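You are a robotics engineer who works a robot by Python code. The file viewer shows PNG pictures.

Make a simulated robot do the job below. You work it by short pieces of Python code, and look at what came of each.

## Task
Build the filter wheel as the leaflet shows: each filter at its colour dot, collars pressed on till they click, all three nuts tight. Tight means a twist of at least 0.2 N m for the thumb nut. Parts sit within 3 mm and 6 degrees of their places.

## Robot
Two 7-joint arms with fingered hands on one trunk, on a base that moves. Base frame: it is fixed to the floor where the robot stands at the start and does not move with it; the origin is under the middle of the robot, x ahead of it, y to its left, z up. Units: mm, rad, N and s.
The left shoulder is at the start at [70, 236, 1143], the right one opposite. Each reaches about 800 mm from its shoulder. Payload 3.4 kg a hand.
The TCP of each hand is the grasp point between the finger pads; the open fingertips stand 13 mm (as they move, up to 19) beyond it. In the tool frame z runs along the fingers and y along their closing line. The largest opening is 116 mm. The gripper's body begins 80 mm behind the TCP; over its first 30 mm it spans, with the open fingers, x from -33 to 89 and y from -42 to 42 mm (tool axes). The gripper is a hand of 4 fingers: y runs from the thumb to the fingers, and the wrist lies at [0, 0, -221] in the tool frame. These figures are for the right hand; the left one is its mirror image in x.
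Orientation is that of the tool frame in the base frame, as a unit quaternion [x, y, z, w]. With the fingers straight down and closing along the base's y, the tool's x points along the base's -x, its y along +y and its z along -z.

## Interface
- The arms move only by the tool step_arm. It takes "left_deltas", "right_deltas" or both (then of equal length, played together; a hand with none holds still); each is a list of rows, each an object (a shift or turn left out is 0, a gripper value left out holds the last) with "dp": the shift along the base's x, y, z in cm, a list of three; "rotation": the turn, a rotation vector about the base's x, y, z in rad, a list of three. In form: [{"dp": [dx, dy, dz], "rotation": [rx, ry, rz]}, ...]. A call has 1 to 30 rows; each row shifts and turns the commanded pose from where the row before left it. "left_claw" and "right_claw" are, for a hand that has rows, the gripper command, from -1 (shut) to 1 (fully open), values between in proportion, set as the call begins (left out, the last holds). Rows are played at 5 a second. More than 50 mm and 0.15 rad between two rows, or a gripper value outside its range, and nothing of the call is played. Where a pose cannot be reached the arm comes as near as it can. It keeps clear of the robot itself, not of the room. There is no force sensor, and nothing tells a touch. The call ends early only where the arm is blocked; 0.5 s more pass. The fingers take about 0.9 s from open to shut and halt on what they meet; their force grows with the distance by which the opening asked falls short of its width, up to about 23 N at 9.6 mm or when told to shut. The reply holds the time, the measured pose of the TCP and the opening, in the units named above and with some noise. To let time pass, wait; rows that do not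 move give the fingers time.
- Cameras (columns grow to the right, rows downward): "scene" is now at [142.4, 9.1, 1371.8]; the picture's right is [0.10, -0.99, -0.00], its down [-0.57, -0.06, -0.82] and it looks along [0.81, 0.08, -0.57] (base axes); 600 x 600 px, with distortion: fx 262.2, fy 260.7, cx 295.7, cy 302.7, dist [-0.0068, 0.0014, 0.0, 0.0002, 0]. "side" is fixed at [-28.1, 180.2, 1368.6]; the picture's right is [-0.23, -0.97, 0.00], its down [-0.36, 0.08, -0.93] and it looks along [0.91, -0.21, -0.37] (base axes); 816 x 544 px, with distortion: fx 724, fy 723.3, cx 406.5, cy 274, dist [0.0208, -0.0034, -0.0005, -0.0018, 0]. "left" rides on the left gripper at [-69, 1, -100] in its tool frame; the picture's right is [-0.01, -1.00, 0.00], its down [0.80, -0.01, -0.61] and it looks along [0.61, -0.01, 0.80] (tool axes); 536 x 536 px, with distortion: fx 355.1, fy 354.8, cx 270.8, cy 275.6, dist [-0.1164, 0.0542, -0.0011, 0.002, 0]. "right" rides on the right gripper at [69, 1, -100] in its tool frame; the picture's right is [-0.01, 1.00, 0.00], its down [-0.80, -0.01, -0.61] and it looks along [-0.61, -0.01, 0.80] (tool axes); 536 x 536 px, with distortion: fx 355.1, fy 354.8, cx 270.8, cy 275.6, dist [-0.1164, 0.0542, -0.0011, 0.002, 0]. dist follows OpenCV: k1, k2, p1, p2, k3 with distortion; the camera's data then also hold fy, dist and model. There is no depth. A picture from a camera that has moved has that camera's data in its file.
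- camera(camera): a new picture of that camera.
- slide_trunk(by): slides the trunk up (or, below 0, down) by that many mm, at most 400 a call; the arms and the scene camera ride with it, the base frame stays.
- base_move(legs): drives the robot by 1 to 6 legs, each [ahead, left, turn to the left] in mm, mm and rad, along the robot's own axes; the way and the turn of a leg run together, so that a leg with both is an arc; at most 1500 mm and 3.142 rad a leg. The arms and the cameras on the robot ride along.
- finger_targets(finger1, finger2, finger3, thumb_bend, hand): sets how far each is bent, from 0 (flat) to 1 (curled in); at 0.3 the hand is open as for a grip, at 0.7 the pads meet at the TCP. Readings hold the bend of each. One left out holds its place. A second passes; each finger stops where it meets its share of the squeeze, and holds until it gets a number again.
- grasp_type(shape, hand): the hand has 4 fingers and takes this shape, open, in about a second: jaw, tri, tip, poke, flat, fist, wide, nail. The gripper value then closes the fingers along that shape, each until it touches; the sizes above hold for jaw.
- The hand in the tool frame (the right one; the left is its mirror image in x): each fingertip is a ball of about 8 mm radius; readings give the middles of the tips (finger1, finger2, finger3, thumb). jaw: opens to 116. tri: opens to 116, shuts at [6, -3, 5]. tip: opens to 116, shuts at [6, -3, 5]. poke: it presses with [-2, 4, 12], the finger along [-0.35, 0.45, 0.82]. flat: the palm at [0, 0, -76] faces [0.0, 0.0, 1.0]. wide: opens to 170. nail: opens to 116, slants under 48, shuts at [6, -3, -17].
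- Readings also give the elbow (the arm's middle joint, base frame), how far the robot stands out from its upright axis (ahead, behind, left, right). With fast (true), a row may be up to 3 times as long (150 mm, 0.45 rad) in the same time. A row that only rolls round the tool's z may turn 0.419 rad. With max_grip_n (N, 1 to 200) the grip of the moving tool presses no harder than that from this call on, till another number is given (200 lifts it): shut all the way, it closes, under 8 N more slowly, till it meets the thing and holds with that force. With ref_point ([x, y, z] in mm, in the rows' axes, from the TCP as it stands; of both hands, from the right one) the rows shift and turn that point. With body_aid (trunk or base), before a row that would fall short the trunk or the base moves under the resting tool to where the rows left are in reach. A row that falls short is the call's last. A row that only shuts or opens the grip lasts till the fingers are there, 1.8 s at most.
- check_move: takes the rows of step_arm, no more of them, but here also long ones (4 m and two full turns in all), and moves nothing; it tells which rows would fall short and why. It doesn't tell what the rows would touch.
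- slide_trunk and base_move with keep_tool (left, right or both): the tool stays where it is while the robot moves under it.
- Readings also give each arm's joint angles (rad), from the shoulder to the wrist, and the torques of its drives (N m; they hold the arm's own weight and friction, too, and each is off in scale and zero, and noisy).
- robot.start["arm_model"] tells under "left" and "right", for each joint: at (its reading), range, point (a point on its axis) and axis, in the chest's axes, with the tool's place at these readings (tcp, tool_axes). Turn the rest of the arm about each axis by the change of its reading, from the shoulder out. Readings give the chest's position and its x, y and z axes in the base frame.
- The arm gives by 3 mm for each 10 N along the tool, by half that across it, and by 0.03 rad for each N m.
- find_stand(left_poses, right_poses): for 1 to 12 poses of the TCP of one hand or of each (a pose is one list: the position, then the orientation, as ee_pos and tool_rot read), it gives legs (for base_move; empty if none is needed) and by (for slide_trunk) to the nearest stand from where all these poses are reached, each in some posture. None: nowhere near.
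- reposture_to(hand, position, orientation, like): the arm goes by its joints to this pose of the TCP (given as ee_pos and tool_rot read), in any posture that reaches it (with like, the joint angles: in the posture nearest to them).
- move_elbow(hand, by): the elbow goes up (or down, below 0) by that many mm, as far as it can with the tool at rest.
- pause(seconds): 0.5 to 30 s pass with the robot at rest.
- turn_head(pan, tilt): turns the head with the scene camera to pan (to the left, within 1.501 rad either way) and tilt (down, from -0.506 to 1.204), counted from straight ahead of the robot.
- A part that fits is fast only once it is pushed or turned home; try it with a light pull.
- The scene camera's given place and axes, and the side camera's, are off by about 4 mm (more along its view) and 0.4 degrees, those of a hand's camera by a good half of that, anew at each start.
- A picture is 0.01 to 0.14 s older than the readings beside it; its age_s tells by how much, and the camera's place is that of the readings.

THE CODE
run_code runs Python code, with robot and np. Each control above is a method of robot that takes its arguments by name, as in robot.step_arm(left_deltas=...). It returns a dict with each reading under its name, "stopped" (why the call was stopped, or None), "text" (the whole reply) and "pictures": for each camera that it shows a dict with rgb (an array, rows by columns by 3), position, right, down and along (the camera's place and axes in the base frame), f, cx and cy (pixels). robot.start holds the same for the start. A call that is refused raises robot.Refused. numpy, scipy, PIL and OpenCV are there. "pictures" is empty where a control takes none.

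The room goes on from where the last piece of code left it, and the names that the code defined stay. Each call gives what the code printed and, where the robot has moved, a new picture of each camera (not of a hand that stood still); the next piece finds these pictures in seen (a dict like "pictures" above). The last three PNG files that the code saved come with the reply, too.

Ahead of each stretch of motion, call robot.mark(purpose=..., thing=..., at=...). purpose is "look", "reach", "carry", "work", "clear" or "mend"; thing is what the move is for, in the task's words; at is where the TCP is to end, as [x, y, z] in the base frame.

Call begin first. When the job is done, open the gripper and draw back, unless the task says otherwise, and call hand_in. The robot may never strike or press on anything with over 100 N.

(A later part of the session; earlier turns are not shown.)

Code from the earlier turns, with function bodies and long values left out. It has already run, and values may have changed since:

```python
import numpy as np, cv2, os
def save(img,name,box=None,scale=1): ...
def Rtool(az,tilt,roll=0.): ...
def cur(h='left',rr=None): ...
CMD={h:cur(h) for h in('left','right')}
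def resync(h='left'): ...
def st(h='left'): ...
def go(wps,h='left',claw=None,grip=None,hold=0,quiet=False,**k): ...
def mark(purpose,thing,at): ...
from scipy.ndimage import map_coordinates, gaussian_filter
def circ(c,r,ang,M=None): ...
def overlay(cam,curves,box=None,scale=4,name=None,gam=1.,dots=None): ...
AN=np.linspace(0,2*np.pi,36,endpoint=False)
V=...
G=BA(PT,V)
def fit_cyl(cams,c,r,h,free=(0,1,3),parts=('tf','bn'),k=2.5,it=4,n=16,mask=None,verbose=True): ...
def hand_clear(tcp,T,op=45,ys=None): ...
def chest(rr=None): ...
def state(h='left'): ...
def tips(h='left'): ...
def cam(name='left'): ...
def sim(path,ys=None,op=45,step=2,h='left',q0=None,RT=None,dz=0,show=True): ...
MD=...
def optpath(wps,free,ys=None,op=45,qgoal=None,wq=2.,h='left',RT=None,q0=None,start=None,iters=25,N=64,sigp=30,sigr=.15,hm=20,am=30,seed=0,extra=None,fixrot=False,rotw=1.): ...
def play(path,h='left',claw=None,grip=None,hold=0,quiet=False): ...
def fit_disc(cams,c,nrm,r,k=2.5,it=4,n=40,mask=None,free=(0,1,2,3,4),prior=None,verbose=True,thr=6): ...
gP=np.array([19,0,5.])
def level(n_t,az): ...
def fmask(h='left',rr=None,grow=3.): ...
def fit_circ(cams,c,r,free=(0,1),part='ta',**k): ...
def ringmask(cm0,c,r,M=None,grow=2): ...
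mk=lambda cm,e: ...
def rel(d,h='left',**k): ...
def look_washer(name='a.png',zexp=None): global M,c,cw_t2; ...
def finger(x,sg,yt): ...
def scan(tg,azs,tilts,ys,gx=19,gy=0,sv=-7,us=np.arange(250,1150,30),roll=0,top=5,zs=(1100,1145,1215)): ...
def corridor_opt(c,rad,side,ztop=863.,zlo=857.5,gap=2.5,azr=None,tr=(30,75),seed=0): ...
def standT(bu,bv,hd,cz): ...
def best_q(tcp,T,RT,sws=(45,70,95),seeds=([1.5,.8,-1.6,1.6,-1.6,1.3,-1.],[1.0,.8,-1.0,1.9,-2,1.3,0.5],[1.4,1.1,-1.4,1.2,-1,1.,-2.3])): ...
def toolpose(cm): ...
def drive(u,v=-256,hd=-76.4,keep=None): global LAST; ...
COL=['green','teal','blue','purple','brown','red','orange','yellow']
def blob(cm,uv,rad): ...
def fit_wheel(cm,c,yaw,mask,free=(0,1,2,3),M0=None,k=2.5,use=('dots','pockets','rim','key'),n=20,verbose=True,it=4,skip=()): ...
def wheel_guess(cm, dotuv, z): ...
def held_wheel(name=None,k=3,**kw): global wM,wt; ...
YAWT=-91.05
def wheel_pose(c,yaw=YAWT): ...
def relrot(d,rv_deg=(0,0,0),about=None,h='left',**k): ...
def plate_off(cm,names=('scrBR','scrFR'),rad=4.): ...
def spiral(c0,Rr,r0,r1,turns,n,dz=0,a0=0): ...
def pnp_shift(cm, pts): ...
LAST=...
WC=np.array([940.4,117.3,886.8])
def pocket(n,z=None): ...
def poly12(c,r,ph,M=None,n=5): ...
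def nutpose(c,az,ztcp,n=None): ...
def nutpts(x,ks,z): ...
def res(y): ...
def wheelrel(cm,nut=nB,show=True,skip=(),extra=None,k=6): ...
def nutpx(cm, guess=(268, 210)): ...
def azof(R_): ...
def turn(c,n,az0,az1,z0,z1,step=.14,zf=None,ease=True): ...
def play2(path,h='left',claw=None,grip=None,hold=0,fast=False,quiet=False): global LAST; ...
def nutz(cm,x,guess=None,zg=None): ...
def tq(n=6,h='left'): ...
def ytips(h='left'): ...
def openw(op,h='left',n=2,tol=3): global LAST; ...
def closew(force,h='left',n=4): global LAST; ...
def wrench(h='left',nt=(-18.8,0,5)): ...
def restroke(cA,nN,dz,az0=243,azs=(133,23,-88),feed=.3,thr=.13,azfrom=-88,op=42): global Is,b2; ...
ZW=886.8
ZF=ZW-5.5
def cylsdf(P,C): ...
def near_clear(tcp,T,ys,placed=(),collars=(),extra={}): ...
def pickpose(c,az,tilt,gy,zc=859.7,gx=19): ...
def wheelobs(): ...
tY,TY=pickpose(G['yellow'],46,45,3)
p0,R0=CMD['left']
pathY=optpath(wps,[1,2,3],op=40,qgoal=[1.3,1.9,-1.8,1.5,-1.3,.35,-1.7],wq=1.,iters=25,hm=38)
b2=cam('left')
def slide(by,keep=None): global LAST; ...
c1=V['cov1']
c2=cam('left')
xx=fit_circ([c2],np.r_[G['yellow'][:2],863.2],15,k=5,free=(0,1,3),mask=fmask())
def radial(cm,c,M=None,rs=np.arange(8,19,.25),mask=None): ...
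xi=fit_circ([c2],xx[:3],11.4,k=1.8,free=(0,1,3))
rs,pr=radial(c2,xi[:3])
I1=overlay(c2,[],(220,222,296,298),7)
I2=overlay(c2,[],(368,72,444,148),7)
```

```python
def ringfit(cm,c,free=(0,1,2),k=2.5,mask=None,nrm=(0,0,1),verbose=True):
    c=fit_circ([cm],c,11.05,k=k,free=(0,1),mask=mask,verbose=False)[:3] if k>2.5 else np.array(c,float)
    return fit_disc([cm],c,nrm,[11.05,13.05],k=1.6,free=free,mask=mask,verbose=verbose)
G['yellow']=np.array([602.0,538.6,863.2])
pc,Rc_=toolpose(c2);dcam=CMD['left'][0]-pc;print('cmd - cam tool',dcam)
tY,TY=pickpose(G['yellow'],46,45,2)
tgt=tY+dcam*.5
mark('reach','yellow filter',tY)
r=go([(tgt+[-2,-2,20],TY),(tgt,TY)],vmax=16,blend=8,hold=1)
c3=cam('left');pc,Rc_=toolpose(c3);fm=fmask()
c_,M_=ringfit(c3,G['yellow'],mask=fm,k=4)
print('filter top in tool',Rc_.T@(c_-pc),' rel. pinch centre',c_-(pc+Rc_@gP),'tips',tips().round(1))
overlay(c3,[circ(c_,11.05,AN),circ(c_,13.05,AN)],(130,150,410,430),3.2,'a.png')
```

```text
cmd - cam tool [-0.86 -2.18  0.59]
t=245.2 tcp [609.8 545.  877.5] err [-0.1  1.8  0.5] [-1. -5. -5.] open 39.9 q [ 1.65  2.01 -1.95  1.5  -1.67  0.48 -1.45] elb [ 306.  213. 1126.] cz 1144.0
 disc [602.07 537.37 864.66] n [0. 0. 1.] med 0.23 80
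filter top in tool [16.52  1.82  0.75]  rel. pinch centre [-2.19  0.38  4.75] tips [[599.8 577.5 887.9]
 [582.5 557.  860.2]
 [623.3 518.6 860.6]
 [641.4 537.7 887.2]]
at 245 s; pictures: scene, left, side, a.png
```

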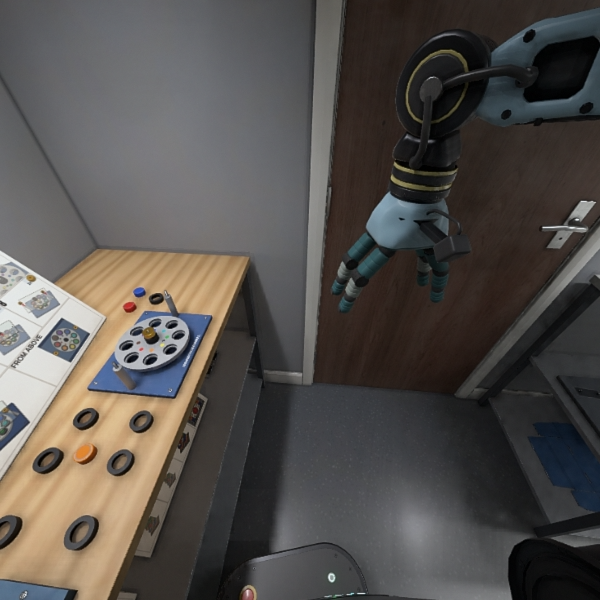

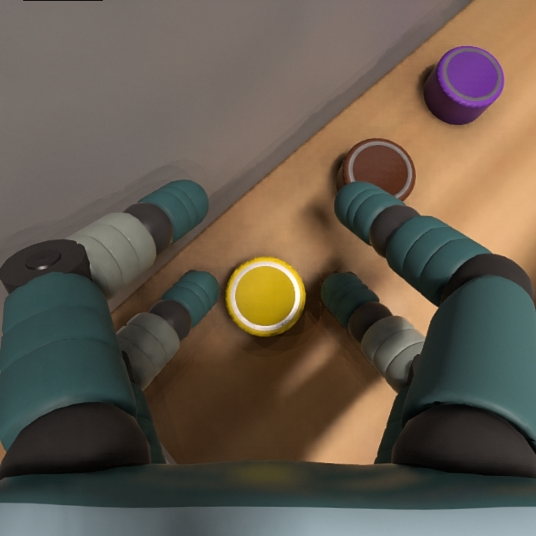

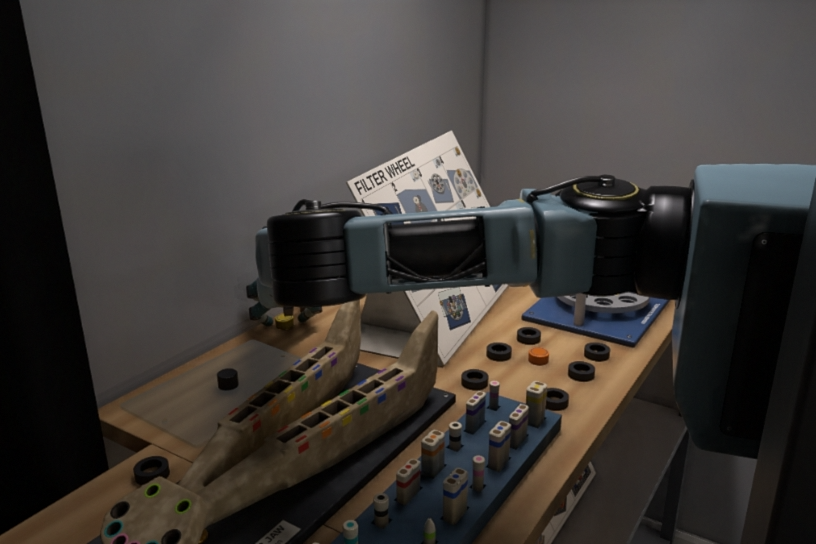

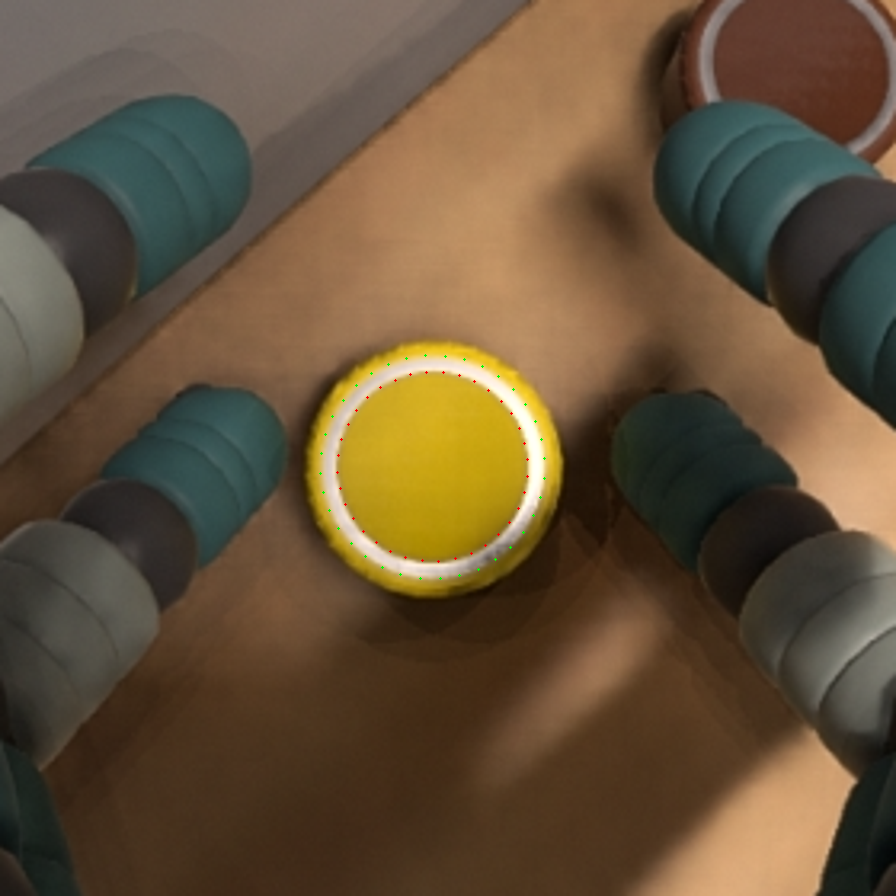

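```python
closew(12,n=5)
c4=cam('left');pc,Rc_=toolpose(c4);fm=fmask()
c_,M_=ringfit(c4,c_,mask=fm,k=4)
print('filter top in tool',Rc_.T@(c_-pc),LAST['left_fingertips'])
I1=overlay(c4,[],(190,220,350,380),3.2)
mark('carry','yellow filter',pocket('yellow'))
r=rel([-6,-8,30],vmax=14,hold=1)
c5=cam('left');pc5,Rc5=toolpose(c5);c5_,M5=ringfit(c5,pc5+Rc5@(Rc_.T@(c_-pc)),mask=fmask(),k=4)
print('filter top in tool',Rc5.T@(c5_-pc5),LAST['left_fingertips'])
I2=overlay(c5,[],(190,220,350,380),3.2);save(np.hstack([I1,I2]),'a.png')
```

```text
closed [  6.9  20.1 -20.8  -2.9] 251.1
 disc [602.29 536.84 865.64] n [0. 0. 1.] med 0.6 51
filter top in tool [15.86  1.15 -0.27] [[-19.1, 6.9, 4.0], [19.3, 20.1, 5.4], [18.8, -20.8, 4.0], [-18.6, -2.9, 4.6]]
t=252.3 tcp [604.3 535.6 908.1] err [0.4 0.3 1.1] [-3. -1. -4.] open 4.8 q [ 1.68  2.08 -1.86  1.58 -1.72  0.59 -1.44] elb [ 293.  204. 1129.] cz 1146.7
 disc [596.25 528.03 897.01] n [0. 0. 1.] med 0.22 64
filter top in tool [16.5  -0.62 -0.83] [[-19.1, 6.9, 4.0], [19.0, 18.6, 4.9], [18.8, -20.8, 4.0], [-18.6, -2.9, 4.6]]
at 252 s; pictures: scene, left, side, a.png
```

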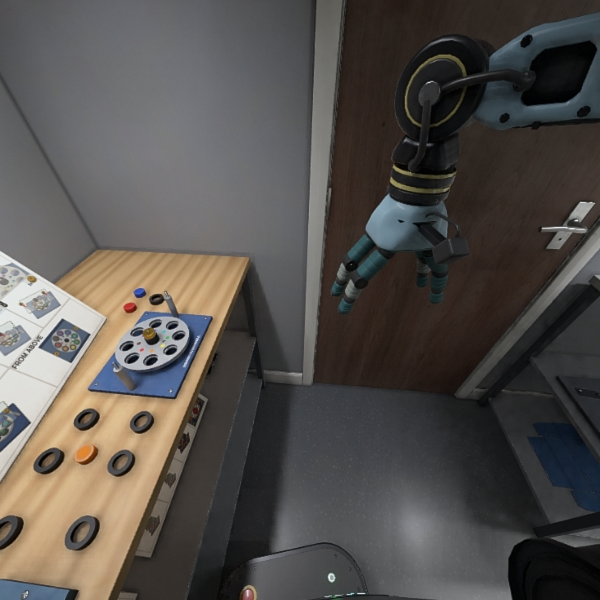

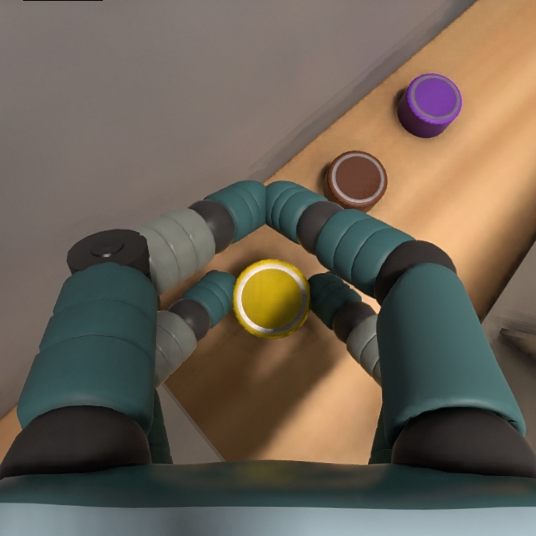

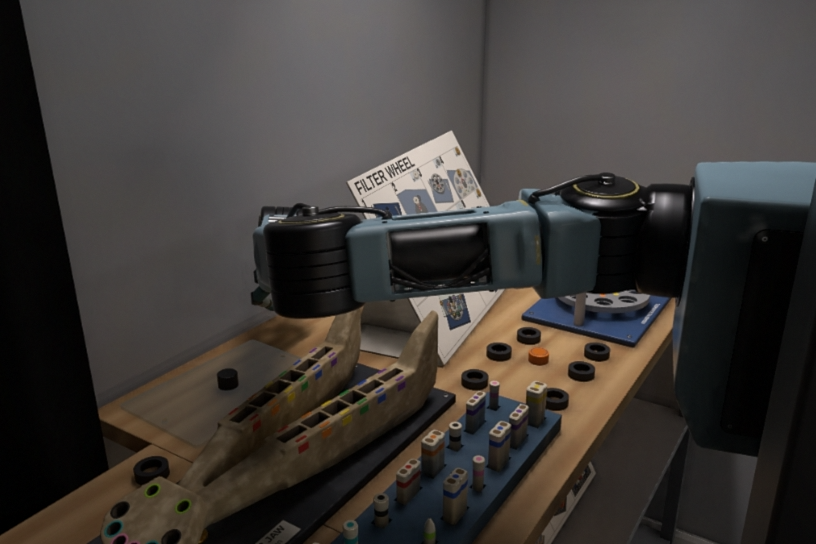

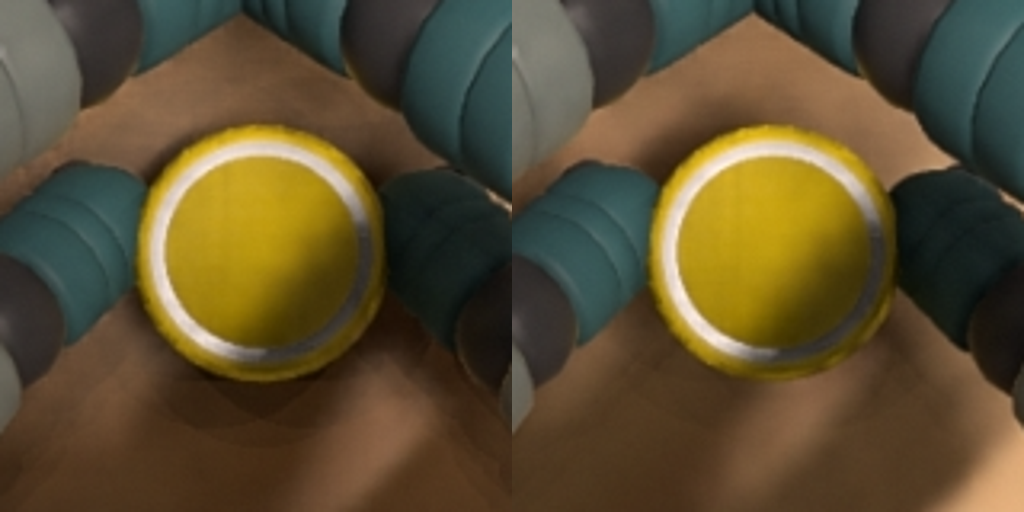

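```python
for cm in (c2,c3,c5):
    best=[]
    for h in (13,14,15,16,17):
        zt=849.2+h
        a=fit_circ([cm],np.r_[cm.onz(cm.proj(np.r_[733.6,545.7,863.2])[0],zt)],11.05,k=2.5,free=(0,1),verbose=False)
        a=fit_circ([cm],a[:3],11.05,k=1.5,free=(0,1,3),verbose=False)
        t=fit_cyl([cm],a[:3],15,h,free=(3,),parts=('tf',),verbose=False)
        b=fit_cyl([cm],a[:3],t[3],h,free=(4,),parts=('bn',),k=4,verbose=False)
        best.append((h,a[3].round(2),t[3].round(2),b[4].round(2)))
    print([tuple(float(x) for x in b) for b in best])
a=fit_circ([c3],np.r_[733.6,545.7,863.2],11.05,k=2.5,free=(0,1),verbose=False)
overlay(c3,[circ(a[:3],11.05,AN),circ(a[:3]-[0,0,1],15,AN),circ(a[:3]-[0,0,14],15,AN)],(415,35,515,135),9,'a.png',gam=.6)
```

```text
[(13.0, 11.23, 14.27, 16.55), (14.0, 12.46, 12.74, 6.2), (15.0, 12.29, 14.04, 17.6), (16.0, 11.81, 14.08, 15.24), (17.0, 10.99, 13.97, 16.2)]
[(13.0, 11.39, 14.23, 16.99), (14.0, 11.3, 14.13, 16.87), (15.0, 11.22, 14.02, 16.74), (16.0, 11.14, 13.92, 16.61), (17.0, 11.05, 13.81, 16.49)]
[(13.0, 11.38, 14.33, 16.94), (14.0, 11.31, 14.25, 16.84), (15.0, 11.24, 14.16, 16.74), (16.0, 11.17, 14.07, 16.63), (17.0, 11.1, 13.99, 16.53)]
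at 252 s; pictures: a.png
```

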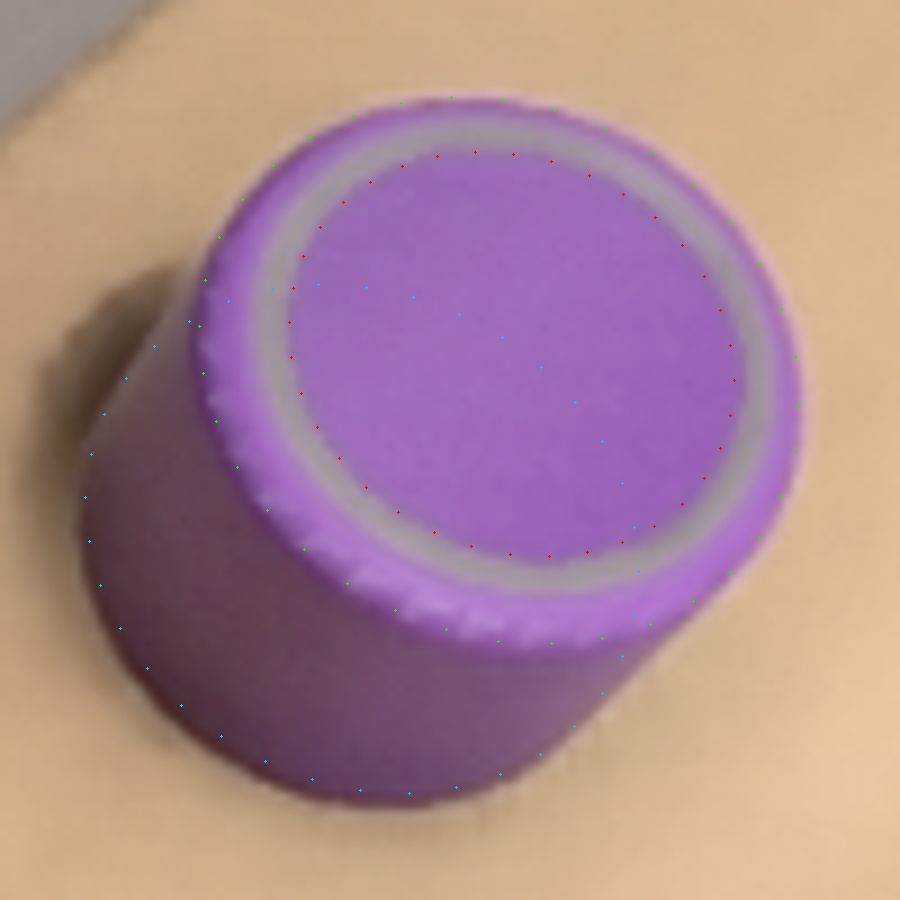

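```python
FH=16.
fT=np.array([16.3,-.6,-.3]);nU=TY.T@np.array([0,0,1.])
def placepose(name,az,tilt,fT,hb):
    T=Rtool(az,tilt);return np.r_[pocket(name)[:2],ZW+hb+FH]-T@fT,T
for az in (55,65,75):
    p,T=placepose('yellow',az,45,fT,0);print(az,near_clear(p,T,[24]*4),best_q(p,T,chest(),sws=(70,95,120),seeds=([1.3,.8,-1.4,1.8,-1.4,.9,-.2],[1.0,.8,-1.0,1.9,-2,1.3,0.5])))
pP,TP=placepose('yellow',62,45,fT,14)
p0,R0=CMD['left']
ysH=[7,19,21,4];ext=np.array([[22,0,5,19.]])
wps=[(np.array([575,490,1020.]),Rtool(46,45)),(np.array([560,380,1170.]),Rtool(48,45)),(np.array([760,180,1080.]),Rtool(55,45)),(pP+[-15,0,70],TP),(pP,TP)]
pathC=optpath(wps,[0,1,2],ys=ysH,extra=ext,iters=30,hm=35,am=35,sigp=45,fixrot=False)
q=sim(pathC,ys=ysH,step=2)
```

```text
55 (np.float64(10.0), 'nut', np.float64(12.7)) (0.45, 70, 152, array([ 1.78,  0.58, -2.05,  1.87, -2.21,  1.55,  0.54]))
65 (np.float64(16.0), 'nut', np.float64(12.7)) (np.float64(0.37), 70, 155, array([ 1.76,  0.5 , -2.02,  1.76, -2.13,  1.64,  0.64]))
75 (np.float64(11.1), 'nut', np.float64(12.7)) (np.float64(0.29), 70, 156, array([ 1.73,  0.43, -2.  ,  1.64, -2.04,  1.72,  0.72]))
cost 42.6 arm 62 hand 20 jm 0.04 err 3.0 [ 1.34  0.61 -1.49  1.82 -2.5   1.9   0.35]
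0 [604. 535. 907.] e 0.0 [ 1.68  2.08 -1.86  1.58 -1.72  0.59 -1.44] sw 85 arm 67 {'obs': 60, 'wall': 22, 'table': 50}
2 [578. 514. 947.] e 0.2 [ 1.63  2.18 -1.68  1.72 -1.76  0.81 -1.3 ] sw 89 arm 67 {'obs': 65, 'wall': 44, 'table': 90}
4 [ 538.  478. 1012.] e 0.2 [ 1.58  2.29 -1.42  1.84 -1.69  1.14 -1.17] sw 96 arm 111 {'obs': 53, 'wall': 81, 'table': 157}
6 [ 523.  432. 1079.] e 0.2 [ 1.57  2.34 -1.18  1.91 -1.54  1.4  -1.12] sw 102 arm 164 {'obs': 33, 'wall': 117, 'table': 224}
8 [ 546.  375. 1133.] e 0.2 [ 1.59  2.32 -0.99  1.98 -1.38  1.55 -1.06] sw 109 arm 165 {'obs': 36, 'wall': 166, 'table': 275}
10 [ 608.  324. 1128.] e 0.2 [ 1.58  2.23 -0.98  2.13 -1.35  1.51 -0.89] sw 106 arm 163 {'obs': 44, 'wall': 212, 'table': 268}
12 [ 676.  282. 1101.] e 0.2 [ 1.52  2.09 -1.02  2.23 -1.42  1.4  -0.71] sw 100 arm 165 {'obs': 65, 'wall': 249, 'table': 240}
14 [ 743.  241. 1073.] e 0.2 [ 1.44  1.88 -1.04  2.26 -1.55  1.33 -0.53] sw 96 arm 166 {'obs': 93, 'wall': 287, 'table': 212}
16 [ 806.  192. 1047.] e 0.4 [ 1.36  1.56 -1.05  2.27 -1.83  1.42 -0.24] sw 96 arm 137 {'obs': 92, 'wall': 341, 'table': 186}
18 [ 860.  134. 1021.] e 0.8 [ 1.37  1.09 -1.18  2.2  -2.2   1.78  0.09] sw 100 arm 77 {'obs': 47, 'wall': 418, 'table': 163}
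20 [908.  83. 976.] e 0.5 [ 1.36  0.68 -1.37  1.93 -2.44  1.97  0.28] sw 100 arm 97 {'obs': 45, 'wall': 477, 'table': 119}
22 [923.  77. 928.] e 0.0 [ 1.3   0.61 -1.45  1.82 -2.53  1.91  0.32] sw 99 arm 95 {'obs': 41, 'wall': 483, 'table': 71}
at 252 s; pictures: none, as the robot has not moved
```

```python
print(MD['left']['lim'].T)
res_={}
for az in (52,-6):
    pP,TP=placepose('yellow',az,45,fT,14);print(az,near_clear(*placepose('yellow',az,45,fT,-3),[24]*4),near_clear(*placepose('yellow',az,45,fT,-3),ysH))
    wps=[(np.array([560,490,1000.]),Rtool(46,45)),(np.array([540,380,1130.]),Rtool(40,45)),(np.array([760,200,1070.]),Rtool(az*.7+10,45)),(pP+[-15,0,60],TP),(pP,TP)]
    res_[az]=optpath(wps,[0,1,2],ys=ysH,extra=ext,iters=30,hm=35,am=35,sigp=40)
    q=sim(res_[az],ys=ysH,step=3)
```

```text
[[-1.15 -0.4  -2.57  0.03 -2.86 -2.01 -3.  ]
 [ 2.97  2.57  2.57  2.51  2.86  2.01  3.  ]]
52 (np.float64(7.4), 'nut', np.float64(9.7)) (np.float64(6.1), 'nut', np.float64(9.4))
cost 40.9 arm 62 hand 20 jm 0.13 err 2.6 [ 1.26  0.69 -1.42  1.92 -2.57  1.81  0.19]
0 [604. 535. 907.] e 0.0 [ 1.68  2.08 -1.86  1.58 -1.72  0.59 -1.44] sw 85 arm 67 {'obs': 60, 'wall': 22, 'table': 50}
3 [561. 495. 980.] e 0.2 [ 1.62  2.24 -1.55  1.75 -1.63  0.98 -1.37] sw 94 arm 92 {'obs': 57, 'wall': 60, 'table': 123}
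6 [ 527.  431. 1080.] e 0.2 [ 1.6   2.34 -1.2   1.83 -1.42  1.39 -1.31] sw 104 arm 158 {'obs': 34, 'wall': 112, 'table': 222}
9 [ 576.  346. 1138.] e 0.2 [ 1.63  2.31 -1.01  2.01 -1.25  1.5  -1.17] sw 111 arm 157 {'obs': 32, 'wall': 189, 'table': 276}
12 [ 677.  279. 1106.] e 0.2 [ 1.54  2.11 -1.04  2.19 -1.34  1.37 -0.89] sw 101 arm 163 {'obs': 67, 'wall': 250, 'table': 244}
15 [ 774.  211. 1069.] e 0.3 [ 1.4   1.74 -1.02  2.26 -1.6   1.35 -0.53] sw 96 arm 163 {'obs': 119, 'wall': 319, 'table': 209}
18 [ 857.  131. 1021.] e 0.6 [ 1.34  1.15 -1.15  2.25 -2.18  1.7  -0.03] sw 99 arm 78 {'obs': 47, 'wall': 417, 'table': 163}
21 [921.  76. 943.] e 0.2 [ 1.29  0.7  -1.4   1.95 -2.55  1.84  0.18] sw 100 arm 79 {'obs': 36, 'wall': 481, 'table': 86}
22 [925.  76. 928.] e 0.0 [ 1.27  0.69 -1.42  1.92 -2.57  1.81  0.19] sw 100 arm 76 {'obs': 34, 'wall': 481, 'table': 71}
-6 (np.float64(8.0), 'nut', np.float64(9.7)) (np.float64(13.4), 'hub', np.float64(9.4))
cost 40.5 arm 52 hand 20 jm 0.20 err 1.3 [ 1.19  1.17 -1.35  2.1  -2.27  0.9  -0.81]
0 [604. 535. 907.] e 0.0 [ 1.68  2.08 -1.86  1.58 -1.72  0.59 -1.44] sw 85 arm 67 {'obs': 60, 'wall': 22, 'table': 50}
3 [557. 482. 966.] e 0.3 [ 1.63  2.26 -1.58  1.75 -1.56  0.99 -1.52] sw 93 arm 97 {'obs': 63, 'wall': 69, 'table': 111}
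6 [ 525.  404. 1055.] e 0.2 [ 1.6   2.36 -1.25  1.84 -1.31  1.43 -1.64] sw 102 arm 159 {'obs': 36, 'wall': 137, 'table': 200}
9 [ 575.  320. 1112.] e 0.2 [ 1.61  2.3  -1.06  1.99 -1.14  1.57 -1.59] sw 107 arm 159 {'obs': 40, 'wall': 216, 'table': 256}
12 [ 681.  259. 1101.] e 0.2 [ 1.57  2.1  -1.08  2.17 -1.23  1.37 -1.41] sw 102 arm 158 {'obs': 71, 'wall': 276, 'table': 244}
15 [ 780.  192. 1073.] e 0.3 [ 1.47  1.81 -1.11  2.26 -1.47  1.18 -1.2 ] sw 96 arm 161 {'obs': 124, 'wall': 339, 'table': 216}
18 [ 862.  116. 1022.] e 0.2 [ 1.36  1.48 -1.21  2.27 -1.85  1.05 -0.96] sw 94 arm 116 {'obs': 51, 'wall': 411, 'table': 165}
21 [926.  65. 943.] e 0.2 [ 1.22  1.19 -1.34  2.13 -2.23  0.93 -0.82] sw 95 arm 61 {'obs': 31, 'wall': 458, 'table': 86}
22 [930.  65. 928.] e 0.0 [ 1.2   1.17 -1.36  2.1  -2.27  0.9  -0.81] sw 94 arm 55 {'obs': 25, 'wall': 458, 'table': 71}
at 252 s; pictures: none, as the robot has not moved
```

```python
r=play(res_[-6],hold=1)
state()
def filtmask(cm,fT,grow=4,r=16.5):
    p_,R_t=toolpose(cm);return ringmask(cm,p_+R_t@fT,r,grow=grow)
def align(name,fT,nU,cm=None,skip=(),show=True,placed=(),H=None,rr=(11.15,12.95),extra=None):
    H=FH if H is None else H
    cm=cm or cam('left');p_,R_t=toolpose(cm);fm=fmask()
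    c=fit_circ([cm],p_+R_t@fT,rr[0],k=3,free=(0,1),mask=fm,verbose=False)[:3]
    c,_=fit_disc([cm],c,R_t@nU,list(rr),k=1.6,free=(0,1),mask=fm,verbose=False)
    ft=R_t.T@(c-p_);ms=[fm,filtmask(cm,ft)]+[ringmask(cm,np.r_[pocket(n)[:2],ZF+FH],16,grow=3) for n in placed]+[ringmask(cm,[940.35,117.25,z],14,grow=3) for z in (895,903,910,917)]
    if extra: ms+=extra
    mk=lambda c_,e:np.all([m(c_,e) for m in ms],0)
    sk=tuple(skip)+tuple(COL.index(n) for n in placed)
    x,M,L=fit_wheel(cm,WC,YAWT,mk,k=6,free=(0,1,2,3),it=5,verbose=False,skip=sk)
    x,M,L=fit_wheel(cm,x[:3],x[3],mk,k=2.5,free=(0,1,2,3),skip=sk,verbose=show)
    a=np.radians(x[3]+22.5+45*COL.index(name));pk=x[:3]+56*np.array([np.cos(a),np.sin(a),0])
    n_=R_t@nU;bot=c-H*n_;e=bot-pk
    if show: print('top in tool',ft.round(2),'axis',n_.round(3),'bottom rel. pocket',e.round(2),'tool',p_.round(1))
    return cm,e,ft,L,pk
YAWT=-91.55
cm,e,ft,L,pk=align('yellow',fT,nU)
overlay(cm,[L,circ(pk,15.2,AN)],None,1.8,'a.png')
```

```text
t=257.6 tcp [930.5  66.2 927.5] err [ 0.7  0.8 -0.6] [ 1. -2. -1.] open 4.7 q [ 1.18  1.18 -1.33  2.11 -2.27  0.9  -0.81] elb [ 517.  245. 1099.] cz 1143.0
swivel 95 armclear 51 fk off [ 1.5  0.6 -0.1] shoulder [ 456.  -14. 1143.] elbow [ 519.  250. 1099.]
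 wheel [939.83 117.78 887.39 -91.47   0.     0.  ] med 0.08 n 126
top in tool [16.96 -0.32 -0.96] axis [-0.  0.  1.] bottom rel. pocket [ 1.63  0.72 12.29] tool [931.2  66.3 927. ]
at 258 s; pictures: scene, left, side, a.png
```

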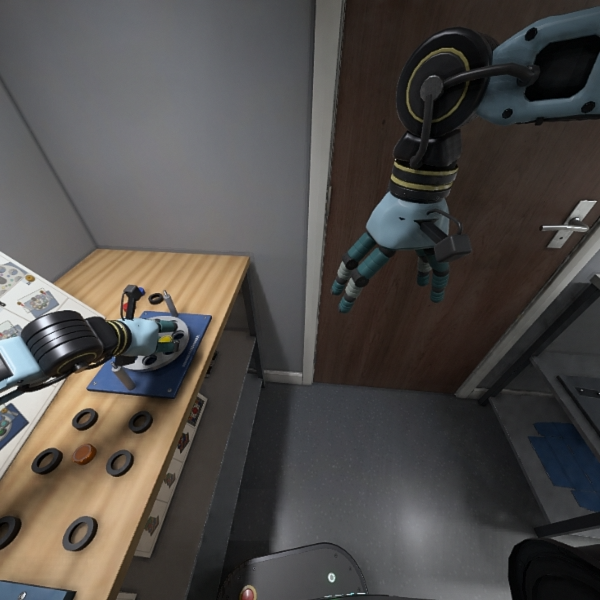

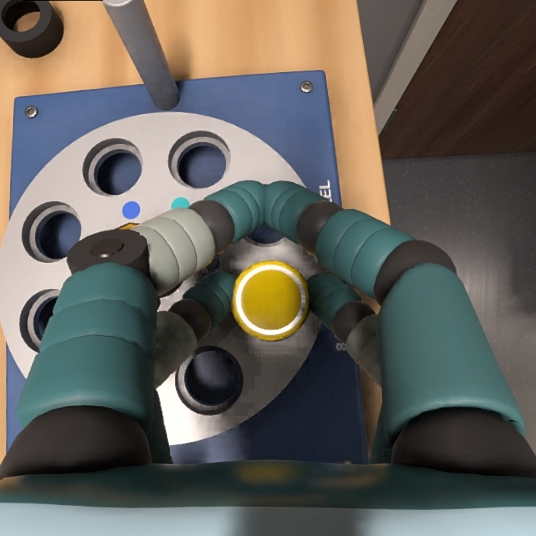

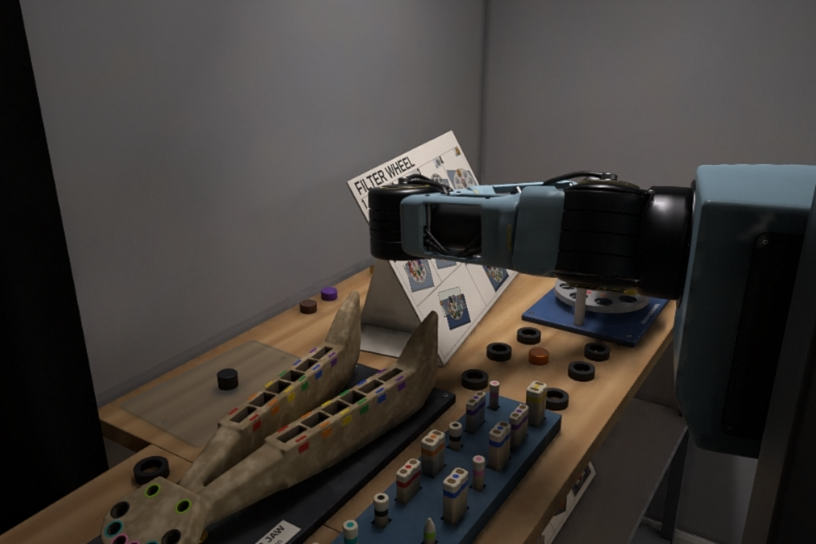

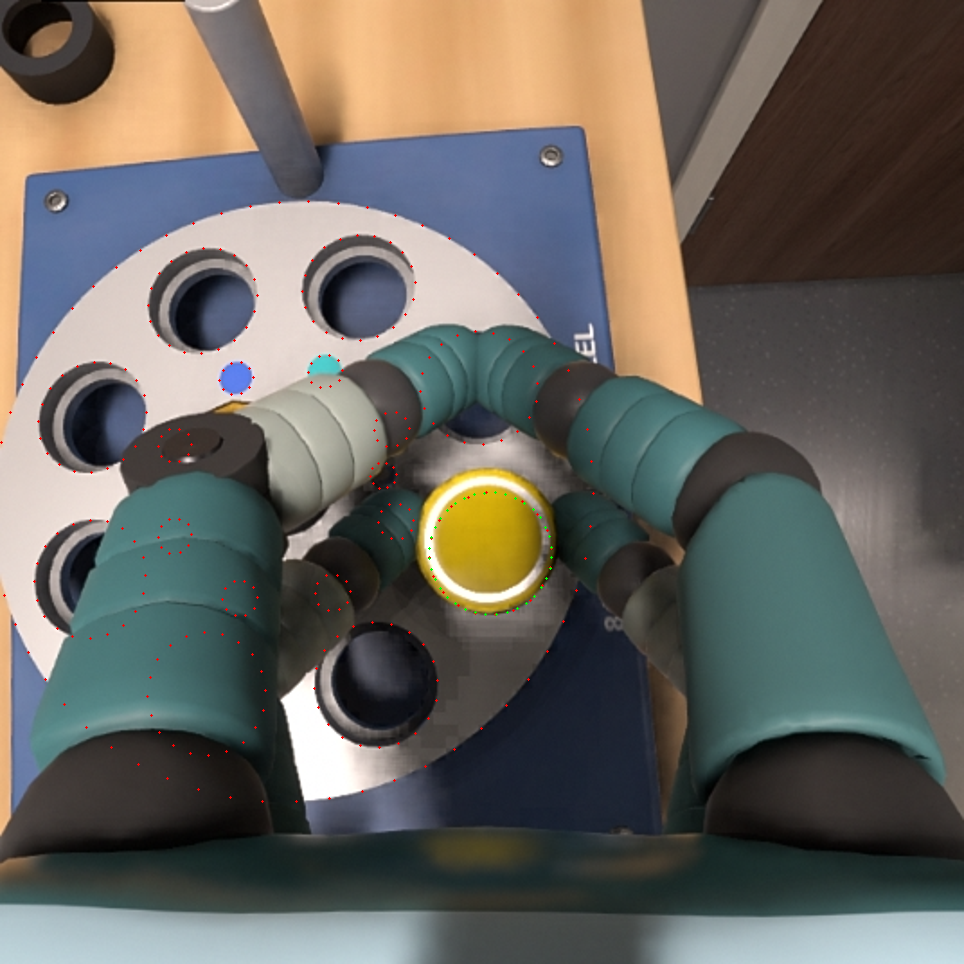

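```python
def ringpx(cm,ft,nU,rr=(11.15,12.95)):
    p_,R_t=toolpose(cm);c=fit_circ([cm],p_+R_t@ft,rr[0],k=3,free=(0,1),verbose=False)[:3]
    c,M=fit_disc([cm],c,R_t@nU,list(rr),k=1.6,free=(0,1,2),verbose=False);return cm.proj(c)[0].round(2),(R_t.T@(c-p_)).round(2)
for c__ in (c4,c5,cm): print(ringpx(c__,ft,nU))
save(np.hstack([overlay(c__,[],(220,250,320,350),4.5,gam=.7) for c__ in (c5,cm)]),'a.png')
sc=cam('scene');save(sc.rgb,'b.png',box=(120,300,220,390),scale=9)
```

```text
(array([271.22, 297.88]), array([16.71, -0.59, -0.55]))
(array([271.26, 297.98]), array([16.67, -0.61, -0.65]))
(array([270.45, 299.1 ]), array([16.91, -0.31, -1.02]))
at 258 s; pictures: a.png, b.png
```

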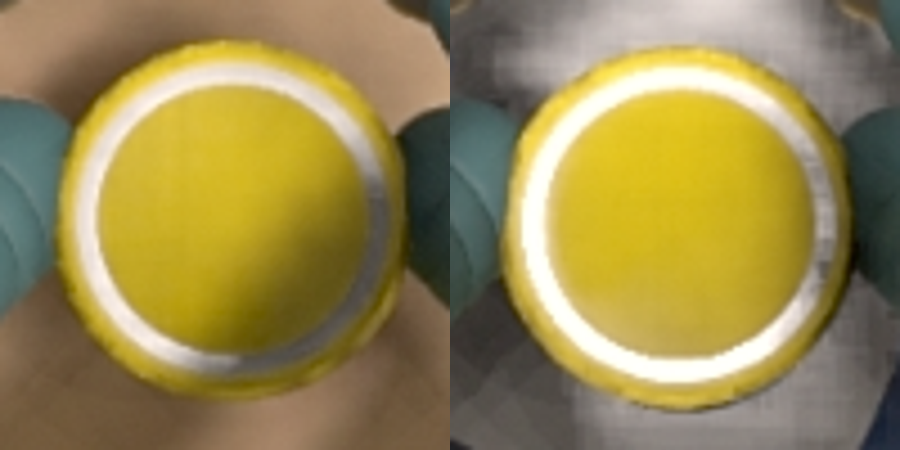

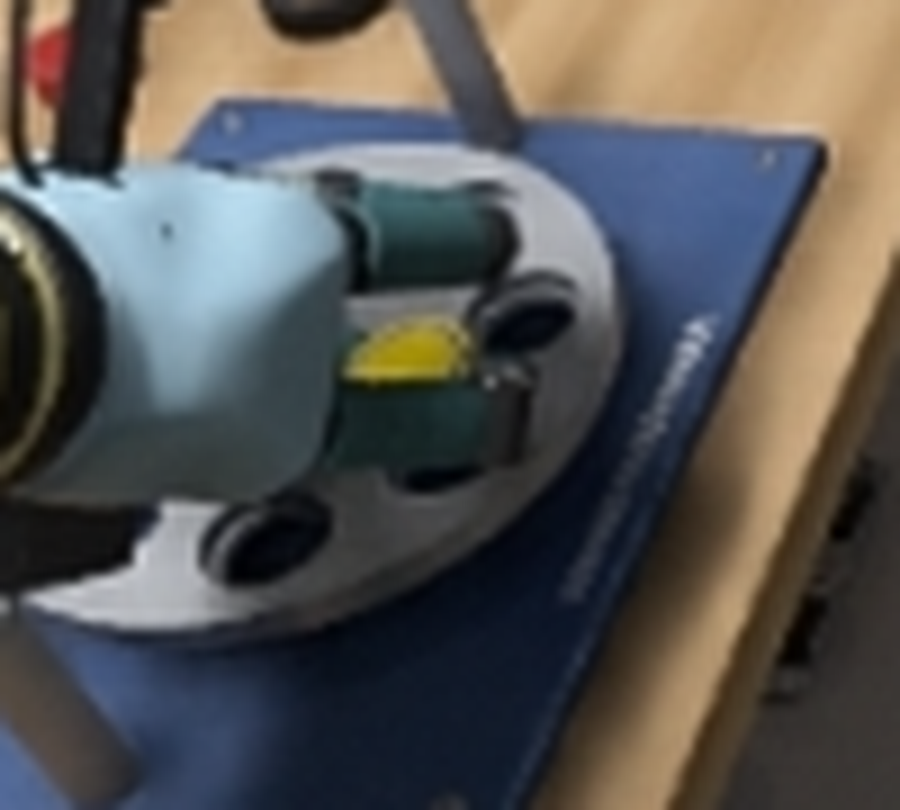

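```python
fT=ft.copy()
c0=CMD['left'][0];d=np.array([-2.0,-.65,-11.3])
r=go([c0+d*[1,1,.5],c0+d],vmax=5,hold=2,blend=2)
cm,e,ft,L,pk=align('yellow',fT,nU);print(ringpx(cm,ft,nU),wrench(nt=gP))
overlay(cm,[circ(pk,15.2,AN)],(190,220,350,380),5,'a.png',gam=.7)
```

```text
t=258.9 tcp [928.7  65.8 916.3] err [ 0.9  1.1 -0.5] [ 1. -2. -1.] open 4.7 q [ 1.15  1.18 -1.34  2.1  -2.31  0.88 -0.8 ] elb [ 519.  251. 1095.] cz 1143.0
 wheel [939.35 118.49 887.23 -91.47   0.     0.  ] med 0.08 n 138
top in tool [16.96 -0.31 -0.97] axis [-0.  0.  1.] bottom rel. pocket [0.06 0.82 1.34] tool [929.2  67.1 915.9]
(array([270.45, 299.12]), array([16.94, -0.31, -0.99])) [ 3.74 -0.15  0.01]
at 259 s; pictures: scene, left, side, a.png
```

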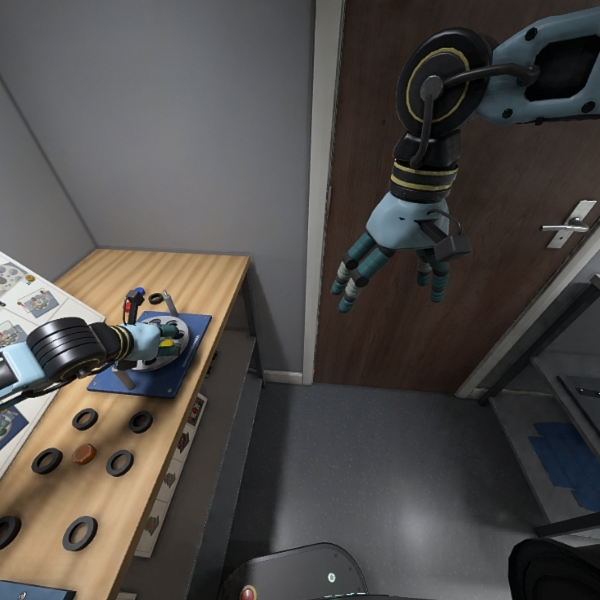

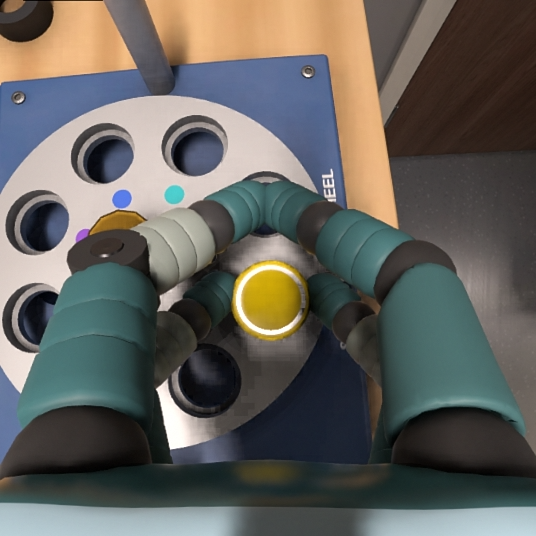

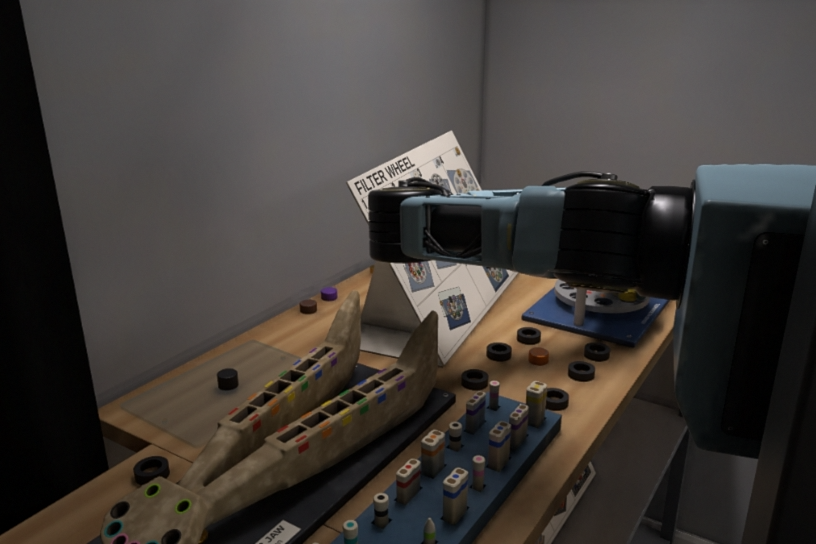

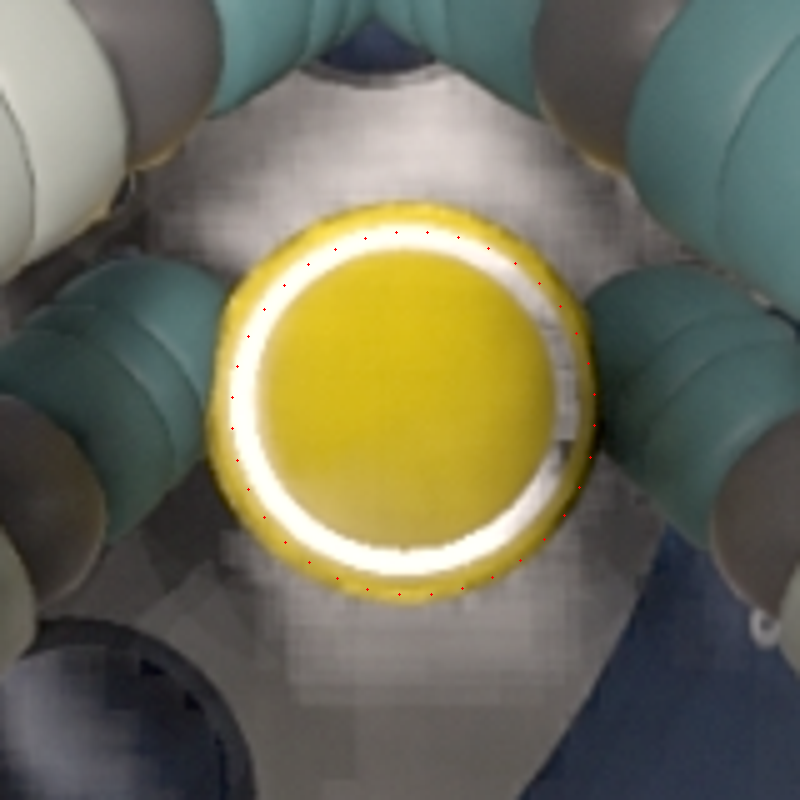

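```python
c0=CMD['left'][0];d=np.array([-.3,-.85,-4.6])
r=go([c0+d*[1,1,.15],c0+d],vmax=1.6,hold=2,blend=.5)
cm,e,ft,L,pk=align('yellow',fT,nU);print(ringpx(cm,ft,nU),wrench(nt=gP),LAST['left_joint torques'],LAST['left_fingertips'])
overlay(cm,[circ(pk,15.2,AN)],(190,220,350,380),5,'a.png',gam=.7)
```

```text
t=260.6 tcp [927.9  64.1 914.4] err [0.4 0.3 2.2] [ 1. -4. -4.] open 4.8 q [ 1.14  1.18 -1.34  2.11 -2.32  0.88 -0.79] elb [ 517.  249. 1098.] cz 1143.0
 wheel [939.6  117.58 887.74 -91.6    0.     0.  ] med 0.08 n 134
top in tool [16.99 -0.24 -0.99] axis [-0.01 -0.    1.  ] bottom rel. pocket [-0.71 -0.37 -0.55] tool [928.6  64.9 914.6]
(array([270.27, 299.22]), array([17.  , -0.25, -0.98])) [ 0.61 -0.6   0.01] [8.17, 1.96, 4.22, 0.87, 0.01, -0.16, 0.02] [[-19.1, 6.9, 4.0], [19.0, 18.6, 4.9], [18.8, -20.8, 4.0], [-18.6, -2.9, 4.6]]
at 261 s; pictures: scene, side, a.png
```

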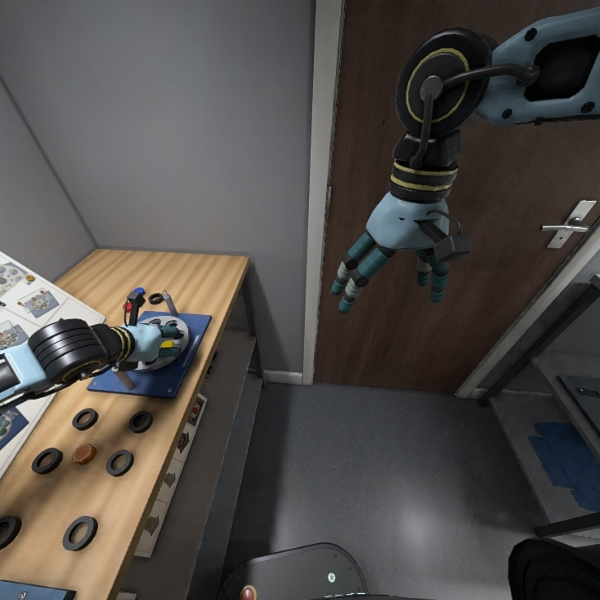

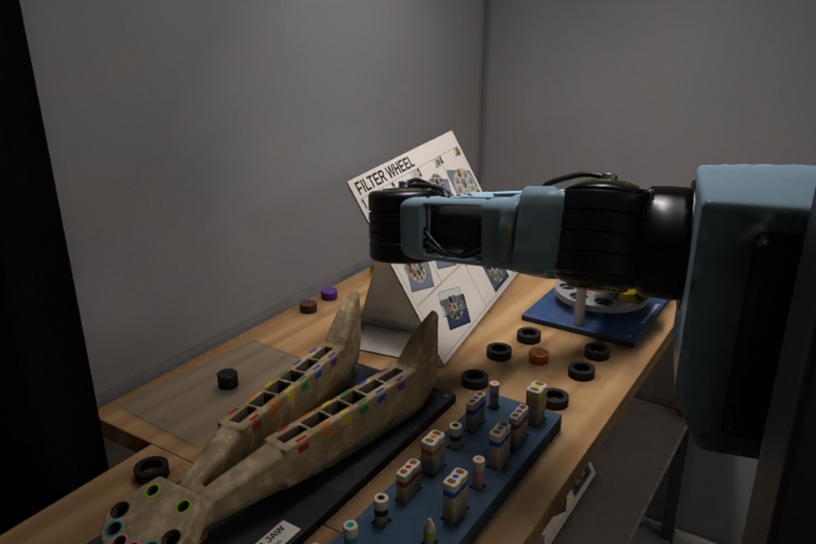

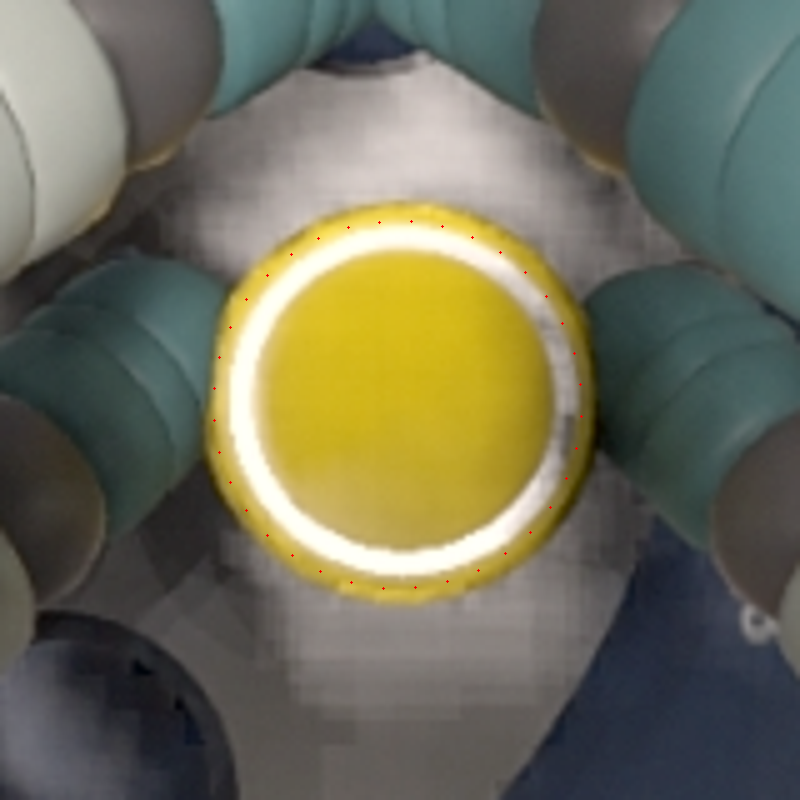

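```python
c0=CMD['left'][0];d=np.array([1.1,.55,0])
r=go([c0+d],vmax=.7,hold=2,blend=.2)
cm,e,ft,L,pk=align('yellow',fT,nU);print(ringpx(cm,ft,nU),wrench(nt=gP),LAST['left_joint torques'],LAST['left_fingertips'])
overlay(cm,[circ(pk,15.2,AN)],(190,220,350,380),5,'a.png',gam=.7)
```

```text
t=261.7 tcp [928.1  64.3 914.4] err [-0.5 -0.   2.2] [-1. -2. -2.] open 4.8 q [ 1.15  1.17 -1.34  2.1  -2.32  0.88 -0.8 ] elb [ 517.  249. 1098.] cz 1143.3
 wheel [938.96 118.36 887.58 -91.44   0.     0.  ] med 0.08 n 136
top in tool [17.01 -0.36 -1.01] axis [-0. -0.  1.] bottom rel. pocket [-0.58 -0.33 -0.61] tool [928.3  65.8 914.3]
(array([270.56, 299.29]), array([16.94, -0.35, -1.09])) [ 1.63  0.64 -0.09] [8.26, 2.22, 4.58, 0.52, -0.26, -0.11, -0.08] [[-19.1, 6.9, 4.0], [18.4, 18.6, 4.7], [18.8, -20.8, 4.0], [-18.6, -2.9, 4.6]]
at 262 s; pictures: scene, side, a.png
```

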